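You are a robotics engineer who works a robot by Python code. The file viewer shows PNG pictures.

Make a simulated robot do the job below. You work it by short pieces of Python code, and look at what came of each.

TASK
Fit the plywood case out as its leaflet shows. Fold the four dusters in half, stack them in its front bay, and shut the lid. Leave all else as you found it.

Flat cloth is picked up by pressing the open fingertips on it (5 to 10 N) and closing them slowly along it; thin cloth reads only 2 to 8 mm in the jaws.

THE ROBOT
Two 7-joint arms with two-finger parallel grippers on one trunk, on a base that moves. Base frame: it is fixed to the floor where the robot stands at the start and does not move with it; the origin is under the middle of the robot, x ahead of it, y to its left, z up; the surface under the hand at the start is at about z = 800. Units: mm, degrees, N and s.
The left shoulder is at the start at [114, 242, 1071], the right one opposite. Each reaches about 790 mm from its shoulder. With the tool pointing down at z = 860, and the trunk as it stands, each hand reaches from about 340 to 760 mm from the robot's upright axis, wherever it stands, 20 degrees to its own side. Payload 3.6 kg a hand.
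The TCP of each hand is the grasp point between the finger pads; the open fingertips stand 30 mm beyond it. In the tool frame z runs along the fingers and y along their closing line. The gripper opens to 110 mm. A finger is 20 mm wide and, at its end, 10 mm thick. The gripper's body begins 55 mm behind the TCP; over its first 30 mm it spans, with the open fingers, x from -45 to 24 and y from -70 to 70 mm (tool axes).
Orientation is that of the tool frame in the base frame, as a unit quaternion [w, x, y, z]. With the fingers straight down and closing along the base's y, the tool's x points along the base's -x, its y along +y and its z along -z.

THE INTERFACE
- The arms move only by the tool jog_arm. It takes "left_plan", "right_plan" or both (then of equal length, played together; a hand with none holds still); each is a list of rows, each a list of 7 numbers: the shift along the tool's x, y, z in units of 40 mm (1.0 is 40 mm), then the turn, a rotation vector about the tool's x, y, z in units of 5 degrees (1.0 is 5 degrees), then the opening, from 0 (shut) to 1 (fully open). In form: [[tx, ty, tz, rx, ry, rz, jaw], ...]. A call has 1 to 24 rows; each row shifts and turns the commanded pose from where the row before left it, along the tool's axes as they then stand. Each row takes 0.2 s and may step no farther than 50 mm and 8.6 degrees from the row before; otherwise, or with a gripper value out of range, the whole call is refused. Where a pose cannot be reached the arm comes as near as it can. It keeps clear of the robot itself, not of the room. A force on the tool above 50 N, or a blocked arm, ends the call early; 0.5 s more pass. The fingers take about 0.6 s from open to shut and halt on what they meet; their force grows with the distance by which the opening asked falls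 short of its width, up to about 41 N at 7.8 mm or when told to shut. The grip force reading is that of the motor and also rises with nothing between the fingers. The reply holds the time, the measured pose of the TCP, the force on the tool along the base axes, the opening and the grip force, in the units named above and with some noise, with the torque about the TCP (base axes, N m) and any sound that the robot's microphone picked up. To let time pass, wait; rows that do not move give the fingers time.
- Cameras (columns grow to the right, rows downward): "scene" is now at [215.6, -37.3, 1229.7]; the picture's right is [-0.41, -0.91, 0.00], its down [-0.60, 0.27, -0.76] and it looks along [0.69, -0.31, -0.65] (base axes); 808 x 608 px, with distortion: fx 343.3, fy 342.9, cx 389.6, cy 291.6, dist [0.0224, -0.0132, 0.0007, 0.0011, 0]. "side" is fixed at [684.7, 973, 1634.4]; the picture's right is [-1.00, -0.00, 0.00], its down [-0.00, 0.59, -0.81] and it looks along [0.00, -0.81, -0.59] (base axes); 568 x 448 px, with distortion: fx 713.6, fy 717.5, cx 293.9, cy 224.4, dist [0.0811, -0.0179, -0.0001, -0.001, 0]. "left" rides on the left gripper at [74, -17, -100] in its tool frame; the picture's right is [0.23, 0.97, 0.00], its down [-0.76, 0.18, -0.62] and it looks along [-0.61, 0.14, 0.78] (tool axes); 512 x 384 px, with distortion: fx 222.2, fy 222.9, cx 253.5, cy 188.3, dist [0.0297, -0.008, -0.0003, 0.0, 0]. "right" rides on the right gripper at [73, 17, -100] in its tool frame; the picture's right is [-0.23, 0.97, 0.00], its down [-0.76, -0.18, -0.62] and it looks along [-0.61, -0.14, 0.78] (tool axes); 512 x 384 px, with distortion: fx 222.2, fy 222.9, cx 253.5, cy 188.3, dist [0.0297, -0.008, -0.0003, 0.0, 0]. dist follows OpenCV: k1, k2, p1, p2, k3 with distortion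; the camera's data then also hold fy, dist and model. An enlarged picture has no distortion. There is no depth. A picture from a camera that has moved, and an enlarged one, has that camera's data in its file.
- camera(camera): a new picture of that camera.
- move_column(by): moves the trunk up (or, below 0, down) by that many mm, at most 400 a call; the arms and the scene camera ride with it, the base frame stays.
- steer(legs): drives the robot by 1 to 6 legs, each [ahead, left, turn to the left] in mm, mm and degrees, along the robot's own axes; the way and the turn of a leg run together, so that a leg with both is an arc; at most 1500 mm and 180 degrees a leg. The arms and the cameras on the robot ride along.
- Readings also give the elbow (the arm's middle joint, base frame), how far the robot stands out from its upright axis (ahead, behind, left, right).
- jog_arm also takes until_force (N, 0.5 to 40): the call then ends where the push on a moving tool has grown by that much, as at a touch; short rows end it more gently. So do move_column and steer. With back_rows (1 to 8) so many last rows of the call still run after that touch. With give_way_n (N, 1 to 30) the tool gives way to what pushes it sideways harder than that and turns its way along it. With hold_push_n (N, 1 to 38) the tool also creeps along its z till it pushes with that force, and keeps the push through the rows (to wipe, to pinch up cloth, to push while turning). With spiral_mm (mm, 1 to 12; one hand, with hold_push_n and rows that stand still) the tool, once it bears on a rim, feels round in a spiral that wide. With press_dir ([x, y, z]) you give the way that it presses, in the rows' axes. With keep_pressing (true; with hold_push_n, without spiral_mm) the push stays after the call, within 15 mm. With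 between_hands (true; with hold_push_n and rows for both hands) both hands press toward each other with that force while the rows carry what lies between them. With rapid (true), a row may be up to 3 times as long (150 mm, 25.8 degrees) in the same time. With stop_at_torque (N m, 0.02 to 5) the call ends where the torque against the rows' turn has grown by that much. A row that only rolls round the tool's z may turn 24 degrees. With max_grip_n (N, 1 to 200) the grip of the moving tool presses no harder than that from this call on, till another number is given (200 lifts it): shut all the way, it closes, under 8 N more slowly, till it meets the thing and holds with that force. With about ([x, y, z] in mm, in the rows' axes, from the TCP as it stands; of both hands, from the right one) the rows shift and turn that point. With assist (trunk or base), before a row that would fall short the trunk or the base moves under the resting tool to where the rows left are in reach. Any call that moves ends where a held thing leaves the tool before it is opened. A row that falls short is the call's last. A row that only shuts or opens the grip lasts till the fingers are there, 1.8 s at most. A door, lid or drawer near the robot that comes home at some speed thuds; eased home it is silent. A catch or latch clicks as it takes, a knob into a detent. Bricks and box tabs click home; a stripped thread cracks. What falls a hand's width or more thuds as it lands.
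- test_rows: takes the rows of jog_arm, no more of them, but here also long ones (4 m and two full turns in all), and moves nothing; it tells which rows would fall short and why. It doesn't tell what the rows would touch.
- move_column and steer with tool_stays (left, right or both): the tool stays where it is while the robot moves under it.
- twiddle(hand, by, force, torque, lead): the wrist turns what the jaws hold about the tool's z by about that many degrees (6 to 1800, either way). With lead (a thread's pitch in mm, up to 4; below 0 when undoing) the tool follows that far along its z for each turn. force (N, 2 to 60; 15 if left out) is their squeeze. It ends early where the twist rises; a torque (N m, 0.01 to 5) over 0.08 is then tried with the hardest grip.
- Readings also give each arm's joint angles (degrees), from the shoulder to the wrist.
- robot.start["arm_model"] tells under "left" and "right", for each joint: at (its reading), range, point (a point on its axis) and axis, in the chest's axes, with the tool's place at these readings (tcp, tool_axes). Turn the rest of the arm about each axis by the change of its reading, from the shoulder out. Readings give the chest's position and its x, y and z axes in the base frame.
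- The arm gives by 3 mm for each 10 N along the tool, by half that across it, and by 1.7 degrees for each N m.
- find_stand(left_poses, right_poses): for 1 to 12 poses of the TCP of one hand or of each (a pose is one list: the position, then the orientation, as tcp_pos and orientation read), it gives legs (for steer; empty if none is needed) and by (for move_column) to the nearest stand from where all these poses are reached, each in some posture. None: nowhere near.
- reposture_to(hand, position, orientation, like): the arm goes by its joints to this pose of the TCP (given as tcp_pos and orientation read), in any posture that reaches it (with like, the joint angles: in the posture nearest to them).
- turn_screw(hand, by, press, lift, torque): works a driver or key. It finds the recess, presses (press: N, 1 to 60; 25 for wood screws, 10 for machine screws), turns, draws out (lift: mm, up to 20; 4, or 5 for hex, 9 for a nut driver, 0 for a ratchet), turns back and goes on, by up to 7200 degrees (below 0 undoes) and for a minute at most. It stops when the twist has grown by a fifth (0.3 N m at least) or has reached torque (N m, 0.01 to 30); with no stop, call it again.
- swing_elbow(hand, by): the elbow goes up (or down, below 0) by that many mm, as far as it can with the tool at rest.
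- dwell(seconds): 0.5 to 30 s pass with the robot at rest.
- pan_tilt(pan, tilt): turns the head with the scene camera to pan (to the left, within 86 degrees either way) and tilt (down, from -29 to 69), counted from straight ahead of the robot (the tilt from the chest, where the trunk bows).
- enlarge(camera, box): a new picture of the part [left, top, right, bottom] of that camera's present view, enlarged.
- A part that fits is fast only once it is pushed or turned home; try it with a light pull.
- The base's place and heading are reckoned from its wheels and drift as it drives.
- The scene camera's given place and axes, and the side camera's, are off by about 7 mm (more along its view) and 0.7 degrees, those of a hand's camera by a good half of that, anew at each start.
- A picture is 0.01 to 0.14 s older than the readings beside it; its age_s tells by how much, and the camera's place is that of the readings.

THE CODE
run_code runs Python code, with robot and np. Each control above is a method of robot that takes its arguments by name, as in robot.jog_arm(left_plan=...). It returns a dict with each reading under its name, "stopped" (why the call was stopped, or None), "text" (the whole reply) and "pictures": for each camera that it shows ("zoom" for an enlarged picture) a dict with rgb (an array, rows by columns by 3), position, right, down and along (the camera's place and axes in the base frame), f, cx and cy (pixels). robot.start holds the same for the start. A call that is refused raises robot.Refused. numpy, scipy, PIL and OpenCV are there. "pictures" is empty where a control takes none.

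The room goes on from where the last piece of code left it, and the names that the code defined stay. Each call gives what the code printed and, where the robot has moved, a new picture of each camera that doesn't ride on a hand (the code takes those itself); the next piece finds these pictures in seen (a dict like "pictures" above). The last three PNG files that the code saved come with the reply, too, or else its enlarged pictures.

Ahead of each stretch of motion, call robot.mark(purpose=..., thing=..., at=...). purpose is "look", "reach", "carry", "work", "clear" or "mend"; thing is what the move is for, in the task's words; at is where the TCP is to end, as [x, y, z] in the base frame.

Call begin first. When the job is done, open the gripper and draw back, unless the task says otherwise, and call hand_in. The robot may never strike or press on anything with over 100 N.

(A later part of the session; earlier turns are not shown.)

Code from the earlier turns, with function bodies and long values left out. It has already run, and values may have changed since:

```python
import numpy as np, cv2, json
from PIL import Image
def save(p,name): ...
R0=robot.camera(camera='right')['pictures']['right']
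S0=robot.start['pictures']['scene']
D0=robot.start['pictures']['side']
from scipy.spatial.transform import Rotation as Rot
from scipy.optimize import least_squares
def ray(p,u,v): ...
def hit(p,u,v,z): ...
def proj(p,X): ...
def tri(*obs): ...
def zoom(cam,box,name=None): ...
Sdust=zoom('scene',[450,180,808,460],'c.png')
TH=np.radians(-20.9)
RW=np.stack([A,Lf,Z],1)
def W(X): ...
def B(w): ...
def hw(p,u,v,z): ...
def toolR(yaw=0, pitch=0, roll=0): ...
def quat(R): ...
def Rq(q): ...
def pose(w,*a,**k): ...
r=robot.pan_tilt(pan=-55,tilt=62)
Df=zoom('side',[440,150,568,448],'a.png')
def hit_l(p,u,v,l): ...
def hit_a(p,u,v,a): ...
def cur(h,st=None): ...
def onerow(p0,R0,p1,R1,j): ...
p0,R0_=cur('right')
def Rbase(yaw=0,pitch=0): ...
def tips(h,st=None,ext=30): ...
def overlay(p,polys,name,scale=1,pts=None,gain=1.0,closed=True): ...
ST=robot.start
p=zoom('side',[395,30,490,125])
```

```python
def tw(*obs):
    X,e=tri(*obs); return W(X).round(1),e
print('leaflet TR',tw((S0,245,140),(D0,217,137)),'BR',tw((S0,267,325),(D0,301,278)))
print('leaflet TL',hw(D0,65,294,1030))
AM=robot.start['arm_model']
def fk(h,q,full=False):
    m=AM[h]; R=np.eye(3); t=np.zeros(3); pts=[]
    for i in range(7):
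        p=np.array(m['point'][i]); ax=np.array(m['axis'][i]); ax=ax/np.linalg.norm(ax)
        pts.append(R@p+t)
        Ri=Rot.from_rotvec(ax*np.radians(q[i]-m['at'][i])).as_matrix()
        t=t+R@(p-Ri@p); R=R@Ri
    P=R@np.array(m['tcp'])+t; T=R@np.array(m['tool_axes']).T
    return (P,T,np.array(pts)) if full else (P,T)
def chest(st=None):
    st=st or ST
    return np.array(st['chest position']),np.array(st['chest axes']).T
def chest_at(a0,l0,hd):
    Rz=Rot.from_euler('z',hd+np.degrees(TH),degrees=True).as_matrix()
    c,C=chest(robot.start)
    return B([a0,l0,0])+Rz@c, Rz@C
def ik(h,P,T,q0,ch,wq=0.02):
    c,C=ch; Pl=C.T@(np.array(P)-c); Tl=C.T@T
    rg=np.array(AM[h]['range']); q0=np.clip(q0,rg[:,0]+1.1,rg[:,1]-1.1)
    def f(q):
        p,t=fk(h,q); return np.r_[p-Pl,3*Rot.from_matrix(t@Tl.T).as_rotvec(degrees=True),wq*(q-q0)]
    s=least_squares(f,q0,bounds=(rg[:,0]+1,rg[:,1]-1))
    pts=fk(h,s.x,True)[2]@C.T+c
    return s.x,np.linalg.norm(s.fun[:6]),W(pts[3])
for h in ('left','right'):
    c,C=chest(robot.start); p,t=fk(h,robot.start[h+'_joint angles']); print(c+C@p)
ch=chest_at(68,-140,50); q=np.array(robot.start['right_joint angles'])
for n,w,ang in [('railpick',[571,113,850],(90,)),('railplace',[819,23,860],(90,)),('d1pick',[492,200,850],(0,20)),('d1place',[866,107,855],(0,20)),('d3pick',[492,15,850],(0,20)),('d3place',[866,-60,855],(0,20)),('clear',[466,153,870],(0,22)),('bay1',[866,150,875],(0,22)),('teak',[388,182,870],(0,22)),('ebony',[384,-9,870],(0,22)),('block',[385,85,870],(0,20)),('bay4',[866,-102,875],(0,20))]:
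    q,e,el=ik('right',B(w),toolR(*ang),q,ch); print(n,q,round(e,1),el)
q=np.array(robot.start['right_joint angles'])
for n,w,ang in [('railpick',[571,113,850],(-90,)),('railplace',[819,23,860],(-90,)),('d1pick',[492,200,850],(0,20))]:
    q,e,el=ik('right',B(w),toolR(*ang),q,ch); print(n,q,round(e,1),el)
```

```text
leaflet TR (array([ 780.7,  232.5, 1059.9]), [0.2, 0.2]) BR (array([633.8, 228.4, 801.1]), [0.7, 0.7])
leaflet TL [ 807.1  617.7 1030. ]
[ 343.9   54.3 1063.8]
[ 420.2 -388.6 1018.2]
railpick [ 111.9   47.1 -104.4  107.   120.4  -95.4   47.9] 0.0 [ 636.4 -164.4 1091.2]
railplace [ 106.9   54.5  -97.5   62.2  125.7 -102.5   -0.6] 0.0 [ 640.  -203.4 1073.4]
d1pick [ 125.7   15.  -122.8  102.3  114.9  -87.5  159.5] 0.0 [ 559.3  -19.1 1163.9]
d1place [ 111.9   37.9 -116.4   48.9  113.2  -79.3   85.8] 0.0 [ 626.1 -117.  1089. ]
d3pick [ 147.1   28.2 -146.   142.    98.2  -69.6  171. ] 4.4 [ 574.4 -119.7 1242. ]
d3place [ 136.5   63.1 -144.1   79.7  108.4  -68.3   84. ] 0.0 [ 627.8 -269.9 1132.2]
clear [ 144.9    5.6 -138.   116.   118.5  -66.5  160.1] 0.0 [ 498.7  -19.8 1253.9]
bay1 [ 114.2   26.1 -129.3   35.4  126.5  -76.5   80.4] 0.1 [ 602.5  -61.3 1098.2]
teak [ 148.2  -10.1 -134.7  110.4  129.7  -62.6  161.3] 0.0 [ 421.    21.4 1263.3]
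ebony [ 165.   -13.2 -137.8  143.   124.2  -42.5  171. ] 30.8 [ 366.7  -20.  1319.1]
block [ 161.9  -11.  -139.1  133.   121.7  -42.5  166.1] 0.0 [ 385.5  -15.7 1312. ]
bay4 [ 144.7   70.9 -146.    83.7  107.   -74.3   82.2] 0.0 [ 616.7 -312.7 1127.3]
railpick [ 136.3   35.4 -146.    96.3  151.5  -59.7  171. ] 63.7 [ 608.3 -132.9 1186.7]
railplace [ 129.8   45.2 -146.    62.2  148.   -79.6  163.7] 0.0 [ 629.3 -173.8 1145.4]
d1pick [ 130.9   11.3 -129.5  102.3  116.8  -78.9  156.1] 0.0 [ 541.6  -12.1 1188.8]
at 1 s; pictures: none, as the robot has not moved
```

```python
def toolR2(yaw=0,tilt=0):
    # tilt about the tool's own closing line (fingers lean away from the hand camera's side), then yaw
    return RW@Rot.from_euler('z',yaw,degrees=True).as_matrix()@Rot.from_euler('y',-tilt,degrees=True).as_matrix()@np.diag([-1.,1,-1])
P=[('railpick',[571,113,850],(90,0)),('railplace',[819,23,860],(90,0)),('d1pick',[492,200,850],(0,15)),('d1place',[866,107,855],(0,15)),('d2pick',[492,105,850],(0,15)),('d3pick',[492,15,850],(0,15)),('d3pick_up',[492,15,930],(0,15)),('d3place',[866,-60,855],(0,15)),('clear',[466,153,870],(0,22)),('bay1',[866,150,875],(0,22)),('teak',[388,182,870],(30,22)),('ebony',[384,-9,870],(-80,22)),('ebony2',[384,-9,870],(170,22)),('block',[385,85,870],(0,12)),('block2',[385,85,870],(180,12)),('bay4',[866,-102,875],(0,12))]
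for stand in [(68,-140,50),(70,-165,55),(75,-210,60)]:
    ch=chest_at(*stand); print(stand); q=np.array(robot.start['right_joint angles'])
    sh=W(ch[0]+ch[1]@np.array([19.3,-241.5,0.2])); print(sh)
    for n,w,ang in P:
        T=toolR2(*ang); wr=W(B(w)-190*T[:,2])
        q0=np.array([125,35,-120,100,115,-85,np.clip(130-(ang[0]),-150,150)])
        q,e,el=ik('right',B(w),T,q0,ch); print('  ',n,round(np.linalg.norm(wr-sh)),q.round(0),round(e,1),el.round(0))
r=robot.find_stand(right_poses=[[*map(float,B(w))]+quat(toolR2(*ang)) for n,w,ang in P if n in('railpick','railplace','d1pick','d1place','d3pick','d3place','clear','bay1','teak','block','bay4')]); print(r['text'])
```

```text
(68, -140, 50)
[ 326.7 -207.8 1071.4]
   railpick 404 [ 124.   44. -121.  107.  122.  -83.   42.] 0.0 [ 629. -154. 1136.]
   railplace 544 [ 115.   53. -113.   62.  131.  -95.   -5.] 0.0 [ 639. -199. 1096.]
   d1pick 426 [ 125.   17. -122.  101.  117.  -84.  154.] 0.0 [ 567.  -28. 1162.]
   d1place 583 [ 110.   35. -113.   40.  120.  -84.   80.] 0.0 [ 622. -103. 1081.]
   d2pick 336 [ 130.   30. -126.  124.  110.  -84.  164.] 0.0 [ 600.  -94. 1174.]
   d3pick 254 [ 133.   44. -130.  141.  104.  -89.  171.] 0.0 [ 623. -169. 1166.]
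   d3pick_up 255 [ 150.   45. -128.  141.  123.  -91.  163.] 0.0 [ 600. -201. 1225.]
   d3place 513 [ 122.   67. -120.   75.  111.  -81.   82.] 0.0 [ 632. -274. 1098.]
   clear 368 [ 133.   16. -125.  116.  116.  -87.  169.] 0.0 [ 553.  -34. 1201.]
   bay1 590 [ 110.   28. -115.   35.  115.  -82.   83.] 0.0 [ 606.  -67. 1085.]
   teak 355 [ 131.    8. -119.  119.  107.  -83.  153.] 0.0 [ 526.   -0. 1195.]
   ebony 274 [ 169.  -14. -146.  143.  163.  -26.  171.] 84.4 [ 354.  -30. 1328.]
   ebony2 227 [ 122.   58. -115.  143.  124.  -71.  -24.] 13.2 [ 637. -228. 1113.]
   block 294 [ 148.    8. -132.  133.  117.  -59.  171.] 0.0 [ 498.  -36. 1270.]
   block2 309 [ 127.   35. -116.  130.  124.  -70.  -25.] 0.0 [ 611. -111. 1159.]
   bay4 511 [ 125.   72. -119.   75.  115.  -88.   79.] 0.0 [ 623. -305. 1098.]
(70, -165, 55)
[ 333.6 -209.9 1071.4]
   railpick 402 [ 125.   48. -122.  108.  122.  -83.   43.] 0.0 [ 635. -153. 1135.]
   railplace 539 [ 117.   59. -115.   64.  131.  -95.   -3.] 0.0 [ 646. -204. 1098.]
   d1pick 426 [ 126.   21. -124.  101.  118.  -85.  155.] 0.0 [ 570.  -26. 1162.]
   d1place 579 [ 111.   41. -114.   44.  119.  -84.   82.] 0.0 [ 630. -110. 1084.]
   d2pick 336 [ 131.   34. -127.  124.  110.  -85.  165.] 0.0 [ 605.  -90. 1174.]
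   d3pick 253 [ 140.   44. -138.  142.  103.  -83.  171.] 0.0 [ 619. -155. 1188.]
   d3pick_up 254 [ 152.   48. -131.  142.  124.  -92.  165.] 0.0 [ 608. -197. 1222.]
   d3place 507 [ 124.   72. -121.   77.  109.  -83.   84.] 0.0 [ 638. -281. 1094.]
   clear 369 [ 134.   19. -127.  116.  116.  -87.  170.] 0.0 [ 556.  -31. 1201.]
   bay1 585 [ 112.   34. -116.   39.  115.  -82.   85.] 0.0 [ 615.  -74. 1089.]
   teak 357 [ 132.   11. -120.  119.  108.  -83.  154.] 0.0 [ 528.    2. 1196.]
   ebony 275 [ 169.  -14. -146.  143.  163.  -26.  171.] 101.4 [ 348.  -32. 1329.]
   ebony2 225 [ 122.   61. -116.  143.  124.  -71.  -22.] 14.5 [ 644. -221. 1109.]
   block 296 [ 150.    9. -135.  133.  118.  -58.  171.] 0.0 [ 495.  -33. 1274.]
   block2 309 [ 128.   38. -118.  130.  123.  -70.  -23.] 0.0 [ 616. -106. 1158.]
   bay4 505 [ 127.   78. -119.   78.  113.  -91.   81.] 0.0 [ 629. -312. 1091.]
(75, -210, 60)
[ 341.5 -231.8 1071.4]
   railpick 415 [ 125.   49. -123.  104.  123.  -83.   44.] 0.0 [ 638. -153. 1133.]
   railplace 542 [ 118.   61. -116.   63.  131.  -95.   -1.] 0.0 [ 653. -210. 1097.]
   d1pick 445 [ 125.   22. -124.   96.  119.  -85.  154.] 0.0 [ 566.  -31. 1157.]
   d1place 585 [ 110.   42. -114.   39.  120.  -85.   83.] 0.0 [ 630. -110. 1081.]
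   d2pick 354 [ 131.   34. -128.  119.  112.  -85.  165.] 0.0 [ 603.  -92. 1173.]
   d3pick 269 [ 142.   42. -140.  138.  105.  -80.  171.] 0.0 [ 616. -149. 1197.]
   d3pick_up 270 [ 152.   47. -132.  138.  124.  -92.  166.] 0.0 [ 613. -192. 1223.]
   d3place 506 [ 125.   75. -122.   77.  109.  -85.   88.] 0.0 [ 649. -290. 1092.]
   clear 389 [ 133.   20. -128.  111.  118.  -87.  168.] 0.0 [ 552.  -37. 1197.]
   bay1 593 [ 110.   34. -116.   32.  116.  -83.   84.] 0.1 [ 610.  -71. 1082.]
   teak 379 [ 131.   13. -122.  113.  109.  -83.  151.] 0.0 [ 523.   -7. 1193.]
   ebony 296 [ 169.  -13. -146.  143.  163.  -24.  171.] 119.4 [ 345.  -55. 1330.]
   ebony2 240 [ 125.   61. -119.  143.  120.  -67.  -18.] 4.5 [ 651. -218. 1118.]
   block 317 [ 147.   13. -135.  128.  121.  -62.  171.] 0.0 [ 506.  -43. 1260.]
   block2 328 [ 128.   39. -119.  125.  125.  -70.  -23.] 0.0 [ 616. -107. 1157.]
   bay4 502 [ 128.   82. -119.   78.  112.  -93.   85.] 0.0 [ 641. -323. 1086.]
legs: [[75.0, -75.0, 0.0], [0.0, 0.0, 60.0]]
by: 200.0
at 1 s; pictures: scene, side
```

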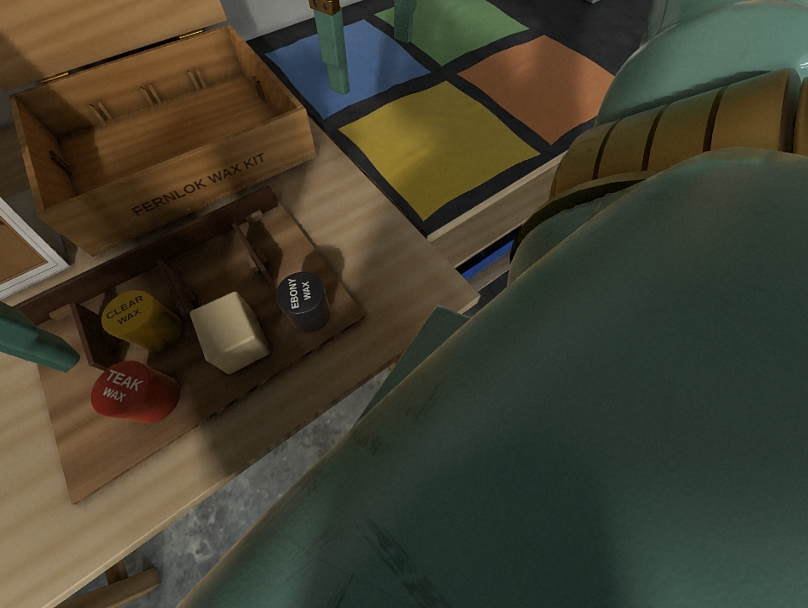

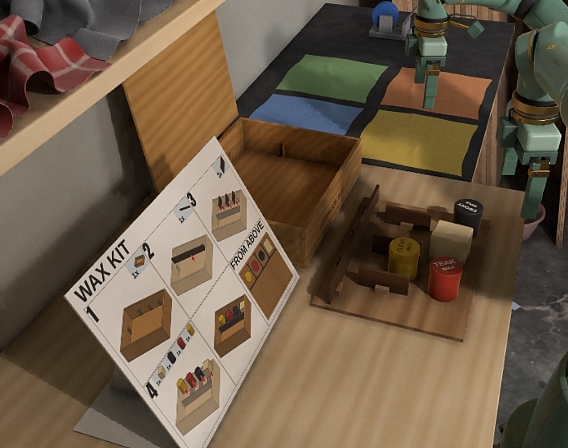

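```python
ch=chest_at(70,23,0)
for h,s in (('left',1),('right',-1)):
  for yaw in (90,-90):
    q0=np.array(robot.start[h+'_joint angles'])
    for w,pit in [([555,23+s*100,830],0),([680,23+s*100,990],0),([790,23+s*100,850],15)]:
        q,e,el=ik(h,B(w),toolR(yaw,pit),q0,ch); print(h,yaw,w,q.round(0),round(e,1),el.round(0)); q0=q
ch=chest(robot.start)
for yaw in (0,45,-45):
    print(yaw,ik('left',[350,300,1060],Rbase(yaw),np.array(robot.start['left_joint angles']),ch))
```

```text
left 90 [555, 123, 830] [ 139.   10. -143.  108.  132.  -49.  171.] 0.0 [ 456.  303. 1224.]
left 90 [680, 123, 990] [ 140.    9. -132.   69.  162.  -90.  157.] 0.0 [ 452.  293. 1233.]
left 90 [790, 123, 850] [ 118.    0. -138.   46.  144.  -66.  143.] 0.0 [ 494.  247. 1119.]
left -90 [555, 123, 830] [ 102.   30.  -96.  108.  116. -101.   19.] 0.0 [ 468.  397. 1053.]
left -90 [680, 123, 990] [ 117.   18.  -89.   69.  141. -121.    4.] 0.0 [ 484.  331. 1135.]
left -90 [790, 123, 850] [103.   8. -95.  46. 108. -87. -25.] 0.0 [ 497.  277. 1059.]
right 90 [555, -77, 830] [ 102.   30.  -96.  108.  116. -101.   19.] 0.0 [ 468. -351. 1054.]
right 90 [680, -77, 990] [ 117.   18.  -89.   69.  141. -121.    4.] 0.0 [ 484. -285. 1136.]
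right 90 [790, -77, 850] [103.   8. -95.  46. 108. -87. -25.] 0.0 [ 497. -232. 1059.]
right -90 [555, -77, 830] [ 139.   10. -143.  108.  132.  -49.  171.] 0.0 [ 456. -257. 1224.]
right -90 [680, -77, 990] [ 140.    9. -132.   69.  162.  -90.  157.] 0.0 [ 452. -247. 1233.]
right -90 [790, -77, 850] [ 118.    0. -138.   46.  144.  -66.  143.] 0.0 [ 494. -201. 1119.]
0 (array([ 169. ,   70.8, -120.9,  133.3,  163. , -120.9,  100.8]), np.float64(14.864883777425101), array([ -16.8,  558.9, 1178. ]))
45 (array([ 169. ,   70.8, -120.9,  133.3,  163. , -120.9,  145.8]), np.float64(14.857439589722286), array([ -16.8,  558.9, 1178. ]))
-45 (array([ 169. ,   70.8, -120.9,  133.3,  163. , -120.9,   55.8]), np.float64(14.887839595149353), array([ -16.8,  558.9, 1178. ]))
at 1 s; pictures: none, as the robot has not moved
```

```python
from scipy.spatial.transform import Slerp
ST=robot.start
LOG=[]
JAW={'left':1.0,'right':1.0}
def dense(wps,blend):
    # wps: list of (p,R,jaw); returns function of u in [0,n-1] with rounded corners
    n=len(wps); Ps=np.array([w[0] for w in wps],float); sl=Slerp(np.arange(n),Rot.from_matrix([w[1] for w in wps])); js=[w[2] for w in wps]
    us=np.linspace(0,n-1,(n-1)*200+1)
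    P=np.stack([np.interp(us,np.arange(n),Ps[:,k]) for k in range(3)],1)
    for i in range(1,n-1):
        b=blend[i-1] if hasattr(blend,'__len__') else blend
        l0=np.linalg.norm(Ps[i]-Ps[i-1]); l1=np.linalg.norm(Ps[i+1]-Ps[i])
        if b<=0 or l0<1e-6 or l1<1e-6: continue
        f0=min(b/l0,0.5); f1=min(b/l1,0.5)
        a_=Ps[i]+(Ps[i-1]-Ps[i])*f0; c_=Ps[i]+(Ps[i+1]-Ps[i])*f1
        m=(us>=i-f0)&(us<=i+f1); t=np.interp(us[m],[i-f0,i,i+f1],[0,f0/(f0+f1),1])[:,None]
        P[m]=(1-t)**2*a_+2*t*(1-t)*Ps[i]+t*t*c_
    return P,sl(us),np.interp(us,np.arange(n),js)
def plan(left=None,right=None,v=38,w=7.5,blend=40,ease=1.5,nmin=2,hold=0):
    D={}
    for h,wp in (('left',left),('right',right)):
        if wp is None: continue
        p,R=cur(h); full=[(p,R,JAW[h])]
        for x in wp:
            full.append((np.array(x[0],float), full[-1][1] if len(x)<2 or x[1] is None else x[1], full[-1][2] if len(x)<3 or x[2] is None else x[2]))
        D[h]=dense(full,blend)
    ds=None
    for P,Rs,J in D.values():
        d=np.maximum(np.linalg.norm(np.diff(P,axis=0),axis=1)/v,np.degrees((Rs[:-1].inv()*Rs[1:]).magnitude())/w)+1e-6
        ds=d if ds is None else np.maximum(ds,d)
    s=np.r_[0,np.cumsum(ds)]; N=max(nmin,int(np.ceil(s[-1]+ease)))
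    tt=np.linspace(0,N,N*50+1); e=max(min(ease,N/2),1e-3)
    vel=np.minimum(1,np.minimum(tt/e,(N-tt)/e)); cum=np.r_[0,np.cumsum((vel[1:]+vel[:-1])/2)]; cum=cum/cum[-1]*s[-1]
    idx=np.interp(cum[::50],s,np.arange(len(s)))
    out={}
    for h,(P,Rs,J) in D.items():
        k=np.arange(len(s)); Pp=np.stack([np.interp(idx,k,P[:,c]) for c in range(3)],1); Rr=Slerp(k,Rs)(idx).as_matrix(); Jj=np.interp(idx,k,J)
        rows=[onerow(Pp[i],Rr[i],Pp[i+1],Rr[i+1],np.clip(Jj[i+1],0,1)) for i in range(N)]
        rows+= [[0,0,0,0,0,0,rows[-1][6]] for _ in range(hold)]
        out[h+'_plan']=rows
    return out
def status(st=None,hs=('left','right')):
    st=st or ST
    for h in hs:
        p,R=cur(h,st); Rw=RW.T@R
        print(h,'W',W(p).round(1),'z',Rw[:,2].round(3).tolist(),'y',Rw[:,1].round(3).tolist(),'F',W(st[h+'_contact_force']).round(1),'M',W(st[h+'_moment']).round(2).tolist(),'gap',st[h+'_finger_gap'],'grip',st[h+'_grip_force'],'q',np.round(st[h+'_joint angles']).tolist(),'elbow',W(st[h+'_elbow']).round(0))
    b=st['robot x, y, heading']; print('t',st['time_s'],'base W',W([b[0],b[1],0])[:2],round(b[2]-np.degrees(TH),1),'chest',W(st['chest position']),'stopped',st['stopped'])
    keys=[k for k in st if k not in robot.start]
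    for k in keys: print(k,st[k])
def test(pl):
    n=len(next(iter(pl.values())))
    if n>24:
        # merge rows in pairs for the test
        pl2={}
        for k,rows in pl.items():
            m=int(np.ceil(n/24)); out=[]
            for i in range(0,n,m):
                p=np.zeros(3);R=np.eye(3)
                for r_ in rows[i:i+m]:
                    p=p+R@np.array(r_[:3])*40; R=R@Rot.from_rotvec(np.array(r_[3:6])*5,degrees=True).as_matrix()
                out.append(onerow(np.zeros(3),np.eye(3),p,R,r_[6]))
            pl2[k]=out
        pl=pl2
    t=robot.test_rows(**pl)['text']; print(n,'rows:',t); return t.startswith('every row')
def run(pl,show=True,**kw):
    global ST
    n=len(next(iter(pl.values()))); m=int(np.ceil(n/24)); sz=int(np.ceil(n/m))
    for i in range(0,n,sz):
        r=robot.jog_arm(**{k:v[i:i+sz] for k,v in pl.items()},**kw); ST=r; LOG.append(r)
        for k,v in pl.items(): JAW[k[:-5]]=v[i:i+sz][-1][6]
        extra=[l for l in r['text'].split('\n') if l.split(':')[0] not in robot.start]
        if extra: print('>>',extra)
        if r['stopped']: print('STOPPED',r['stopped']); break
    if show: status(hs=[k[:-5] for k in pl])
    return r
pl=plan(left=[([380,230,1060],Rbase(-70),0.4)],right=[([470,-300,1020],Rbase(35),0.3)])
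test(pl)
```

```text
11 rows: every row is in reach
at 1 s; pictures: scene, side
```

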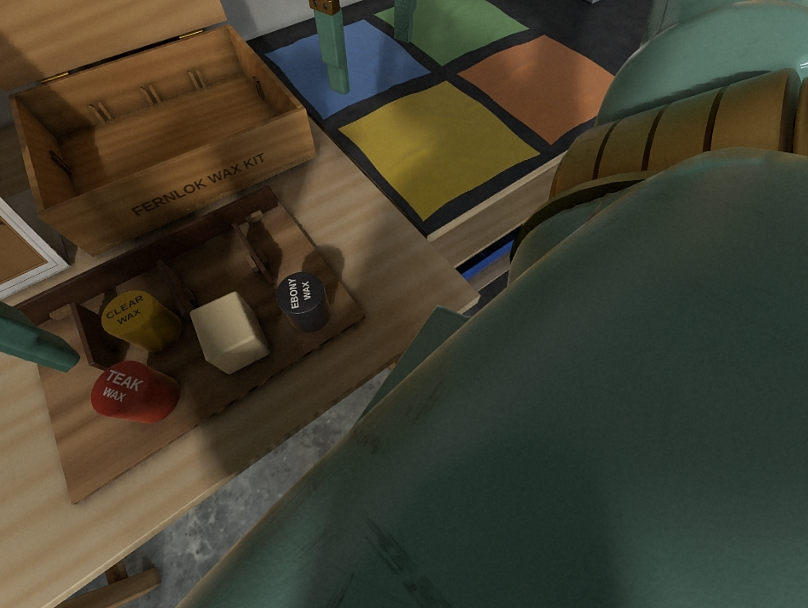

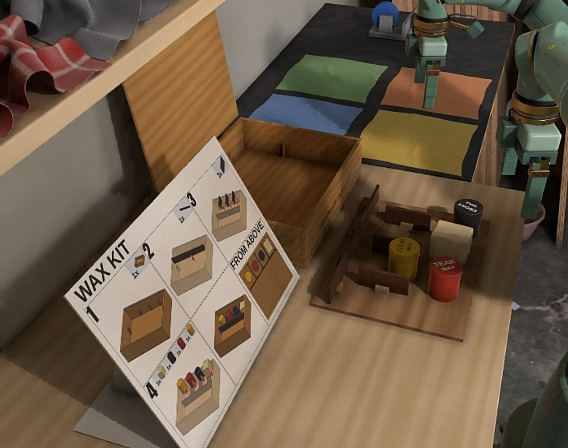

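```python
R0z=[zoom('right',[130,100,260,200]),zoom('right',[310,90,440,190])]
L0z=[zoom('left',[100,110,230,210]),zoom('left',[280,140,410,240])]
SF=robot.camera(camera='scene')['pictures']['scene']
def leg_to(a0,l0,hd):
    b=ST['robot x, y, heading']; t=B([a0,l0,0])[:2]-np.array(b[:2]); h0=np.radians(b[2])
    d=np.array([[np.cos(h0),np.sin(h0)],[-np.sin(h0),np.cos(h0)]])@t
    th=np.radians(hd)+TH-h0
    V=np.eye(2) if abs(th)<1e-4 else np.array([[np.sin(th),-(1-np.cos(th))],[1-np.cos(th),np.sin(th)]])/th
    u=np.linalg.solve(V,d); return [float(u[0]),float(u[1]),float(np.degrees(th))]
lg=leg_to(68,-175,55); print(lg)
robot.mark(purpose='reach',thing='long divider of the plywood case',at=[float(x) for x in B([627,-54,1018])])
ST=robot.steer(legs=[lg]); status()
ST=robot.pan_tilt(pan=-46,tilt=40)
```

```text
[-54.40654477734585, -182.3315483389553, 34.300000000000004]
left W [ 216.7  143.4 1063.3] z [0.006, -0.001, -1.0] y [-0.819, 0.574, -0.005] F [0.1 0.  0. ] M [-0.01, -0.0, 0.0] gap 110.0 grip 0.1 q [148.0, 24.0, -95.0, 121.0, 161.0, -99.0, 122.0] elbow [ -29.  298. 1272.]
right W [ 624.1  -46.3 1017.9] z [0.004, 0.005, -1.0] y [-0.818, 0.575, 0.0] F [ 0.1 -0.2 -0.1] M [0.02, 0.02, 0.02] gap 110.0 grip 0.0 q [152.0, 78.0, -115.0, 117.0, 155.0, -131.0, 87.0] elbow [ 616. -326. 1130.]
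t 3.7 base W [  62.1 -171.9] 55.1 chest [ 119.8  -92.6 1076.1] stopped None
at 5 s; pictures: scene, side, 042_zoom.png, 043_zoom.png, 044_zoom.png
```

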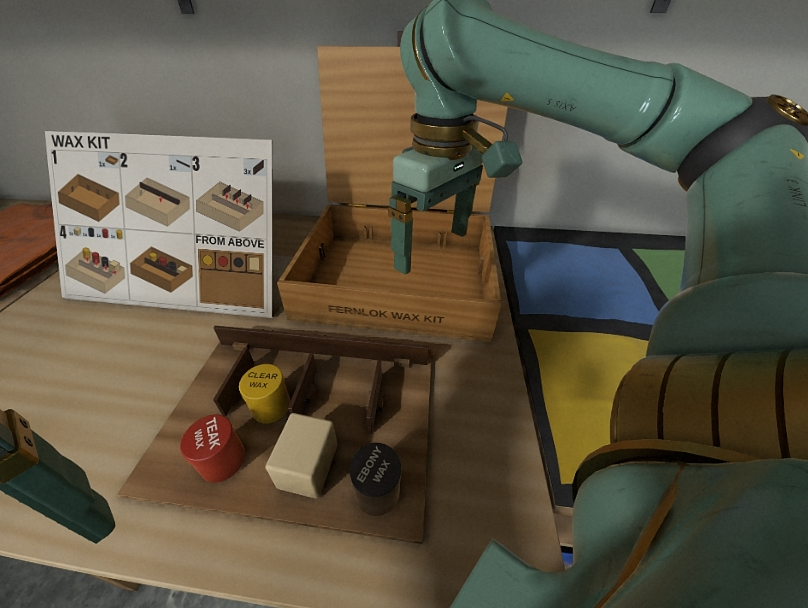

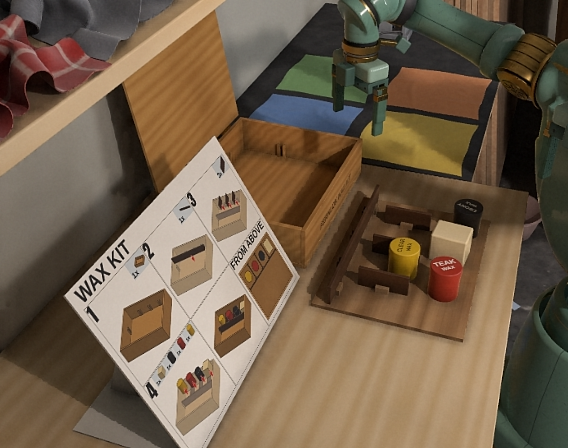

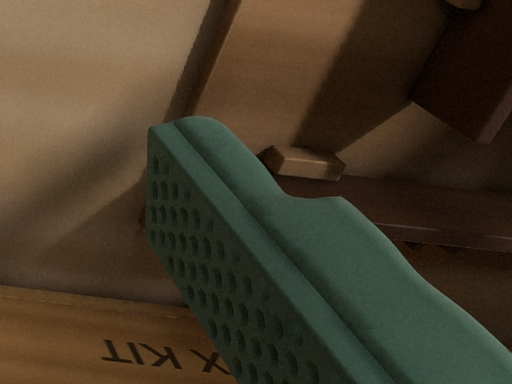

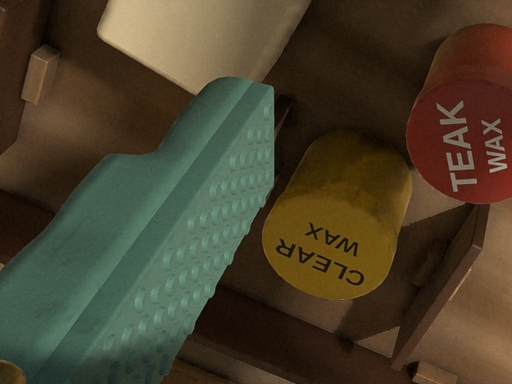

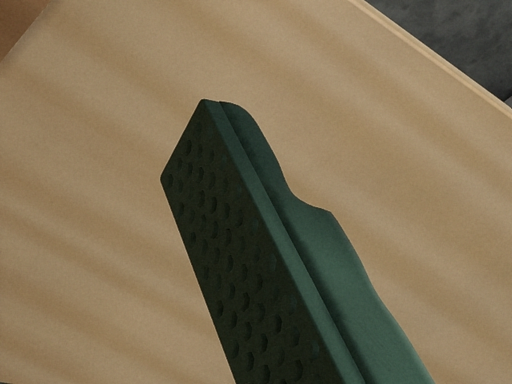

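```python
S1=seen['scene']; D1=seen['side']; ST1=ST
zoom('scene',[40,125,285,320],'a.png')
S1r=zoom('scene',[205,300,445,440],'b.png')
R1=robot.camera(camera='right')['pictures']['right']
overlay(R1,[],'c.png',2,gain=1.3)
```

```text
at 5 s; pictures: a.png, b.png, c.png
```

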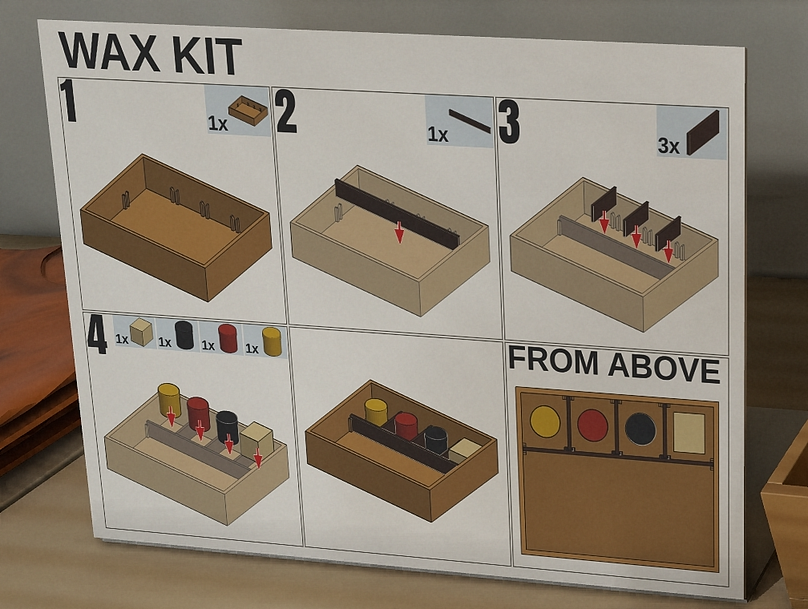

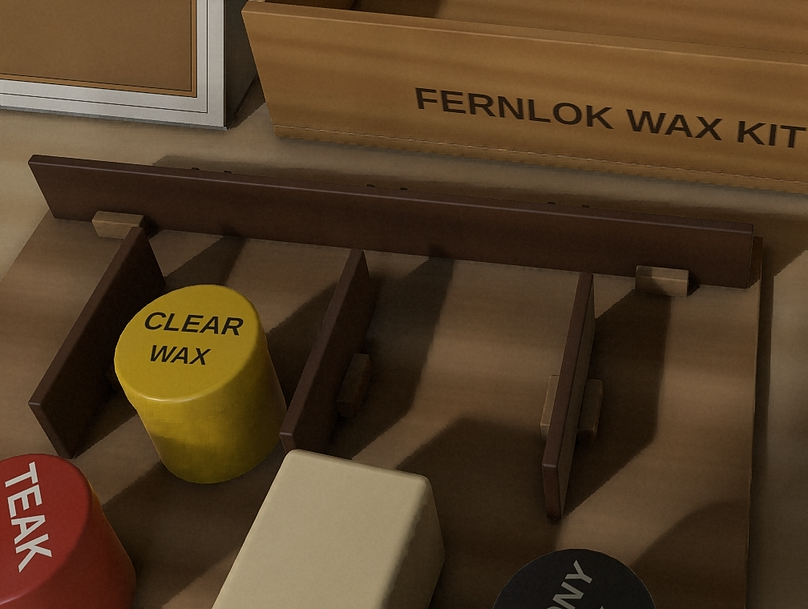

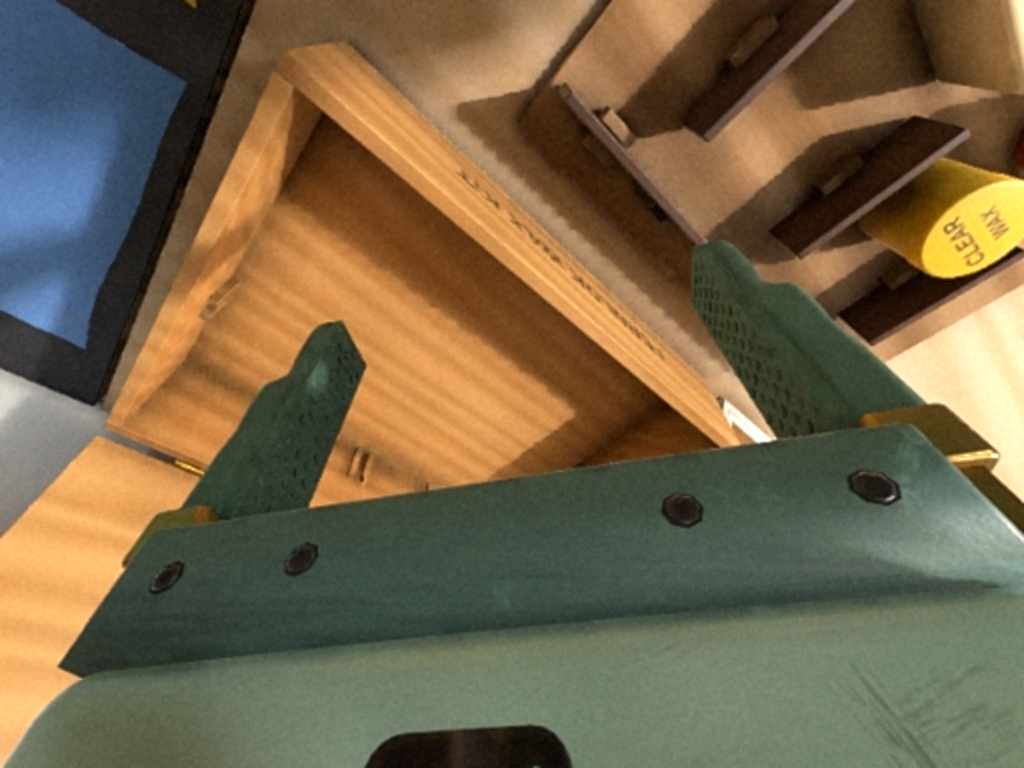

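```python
SIZE={'scene':(808,608),'side':(568,448),'left':(512,384),'right':(512,384)}
def zoom_at(cam,full,X,mag=6):
    u,v=proj(full,X)[0]; w,h=SIZE[cam]; bw,bh=w/mag,h/mag
    l=float(np.clip(u-bw/2,0,w-bw)); t=float(np.clip(v-bh/2,0,h-bh))
    return zoom(cam,[int(l),int(t),int(l+bw),int(t+bh)])
class Mont:
    def __init__(s,items,name,T=270,cols=4,auto=True):
        # items: (label,pic,(u,v) or 3D point,half)
        s.items=[]; s.T=T; s.cols=cols; rows=(len(items)+cols-1)//cols
        im=np.zeros((rows*T,cols*T,3),np.uint8)
        for i,(lab,p,c,half) in enumerate(items):
            c=proj(p,c)[0] if len(c)==3 else np.array(c,float); k=T/(2*half)
            M=np.array([[k,0,T/2-k*c[0]],[0,k,T/2-k*c[1]]])
            t=cv2.warpAffine(p['rgb'],M,(T,T),flags=cv2.INTER_CUBIC).astype(float)
            if auto: t=255*(t/max(np.percentile(t,99.5),1)).clip(0,1)**0.8
            t=np.ascontiguousarray(t.astype(np.uint8))
            for d in (1,-1):
                cv2.line(t,(T//2+d*4,T//2),(T//2+d*9,T//2),(0,255,255),1); cv2.line(t,(T//2,T//2+d*4),(T//2,T//2+d*9),(0,255,255),1)
            cv2.putText(t,lab,(3,12),cv2.FONT_HERSHEY_SIMPLEX,0.42,(255,255,0),1); cv2.rectangle(t,(0,0),(T-1,T-1),(255,255,255),1)
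            im[(i//cols)*T:(i//cols+1)*T,(i%cols)*T:(i%cols+1)*T]=t; s.items.append((lab,p,c,k))
        Image.fromarray(im).save(name)
    def __call__(s,x,y):
        i=int(y//s.T)*s.cols+int(x//s.T); lab,p,c,k=s.items[i]
        return p,c[0]+(x%s.T-s.T/2)/k,c[1]+(y%s.T-s.T/2)/k
feat=dict(FL=[638,199,886],FR=[638,-152,886],RR=[915,-152,886],RL=[915,200,886],railR=[570,-52,846],railL=[570,282,846],d3rear=[536,15,845],d3front=[448,15,845],d1rear=[536,200,845],d1front=[448,200,845],ribR=[819,-141,843],ribL=[819,189,843])
M1=Mont([(k,zoom_at('scene',S1,B(w)),B(w),67) for k,w in feat.items()],'a.png')
M2=Mont([(k,zoom_at('side',D1,B(w)),B(w),67) for k,w in feat.items() if k not in('RL','ribL')],'b.png')
M3=Mont([(k,zoom_at('right',R1,B(w)),B(w),67) for k,w in feat.items() if k in('FR','RR','railR','d3rear','d1rear','ribR','FL')]+[('d2rear',zoom_at('right',R1,B([536,108,845])),B([536,108,845]),67)],'c.png')
```

```text
at 5 s; pictures: a.png, b.png, c.png
```

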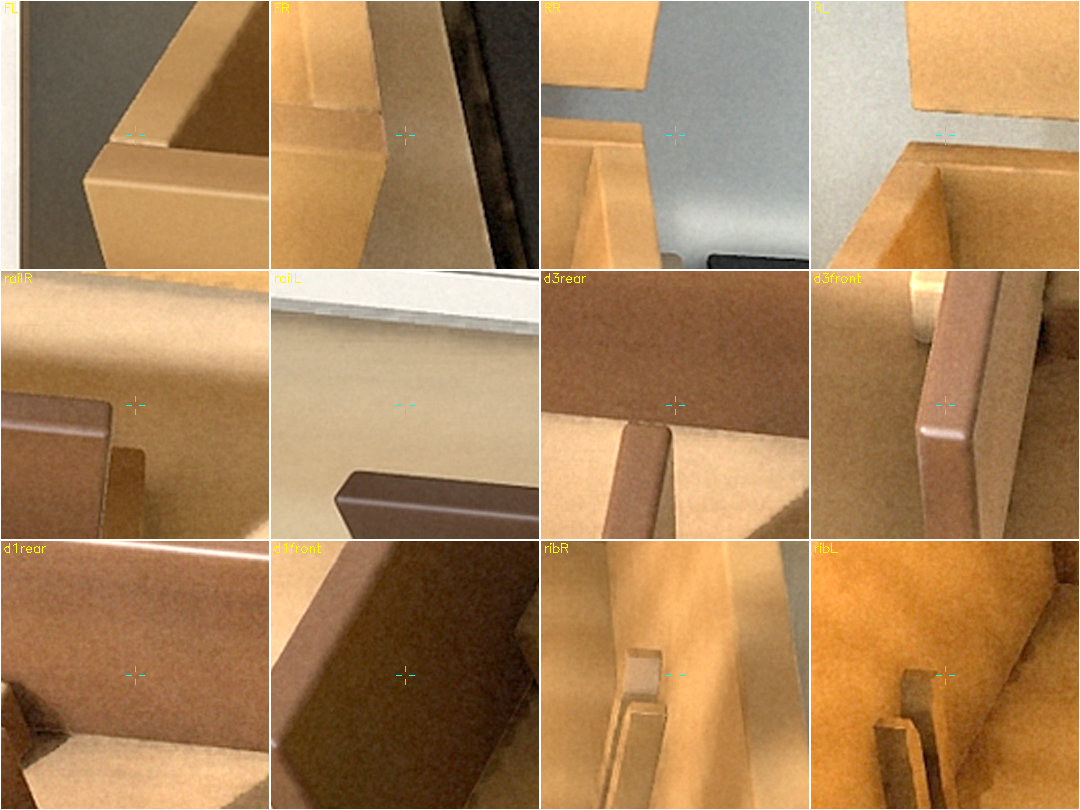

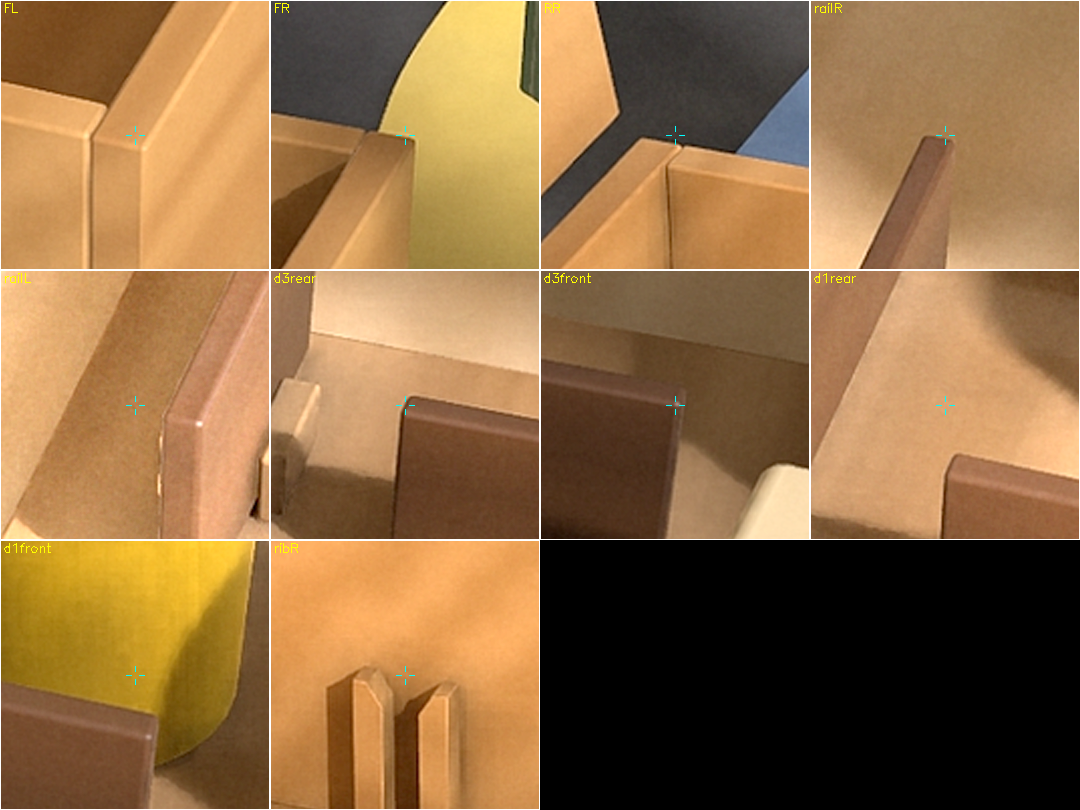

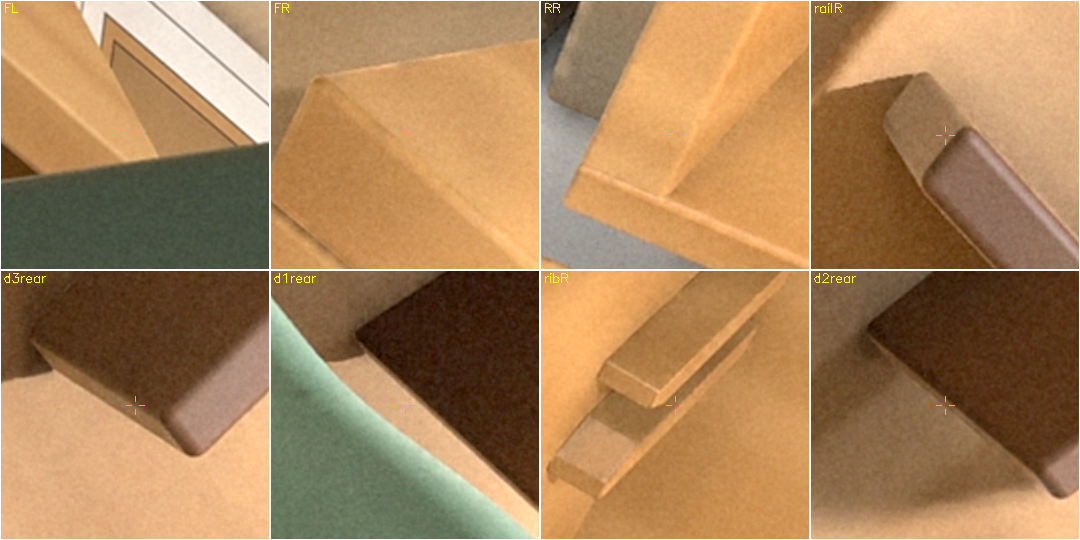

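```python
def tp(h,xyz,st=None):
    p,R=cur(h,st); return p+R@np.array(xyz,float)
it=[]
for s in (1,-1):
    X=tp('right',[0,s*58,32]); it.append((f'scene R{s}',zoom_at('scene',S1,X),X,100))
for s in (1,-1):
    X=tp('right',[0,s*58,32]); it.append((f'side R{s}',zoom_at('side',D1,X),X,100))
for s in (1,-1):
    X=tp('right',[0,s*55,30]); it.append((f'rcam R{s}',zoom_at('right',R1,X),X,130))
L1=robot.camera(camera='left')['pictures']['left']
for s in (1,-1):
    X=tp('left',[0,s*55,30]); it.append((f'lcam L{s}',zoom_at('left',L1,X),X,130))
X=tp('left',[0,-58,32]); it.append(('scene L-1',zoom_at('scene',S1,X),X,200))
for s in (1,-1):
    X=tp('right',[0,s*58,32],robot.start); it.append((f'S0 R{s}',Sdust,X,45))
M4=Mont(it,'a.png')
S1d=zoom('scene',[205,335,330,430],'b.png')
overlay(L1,[],'c.png',2,gain=1.2)
```

```text
at 5 s; pictures: a.png, b.png, c.png
```

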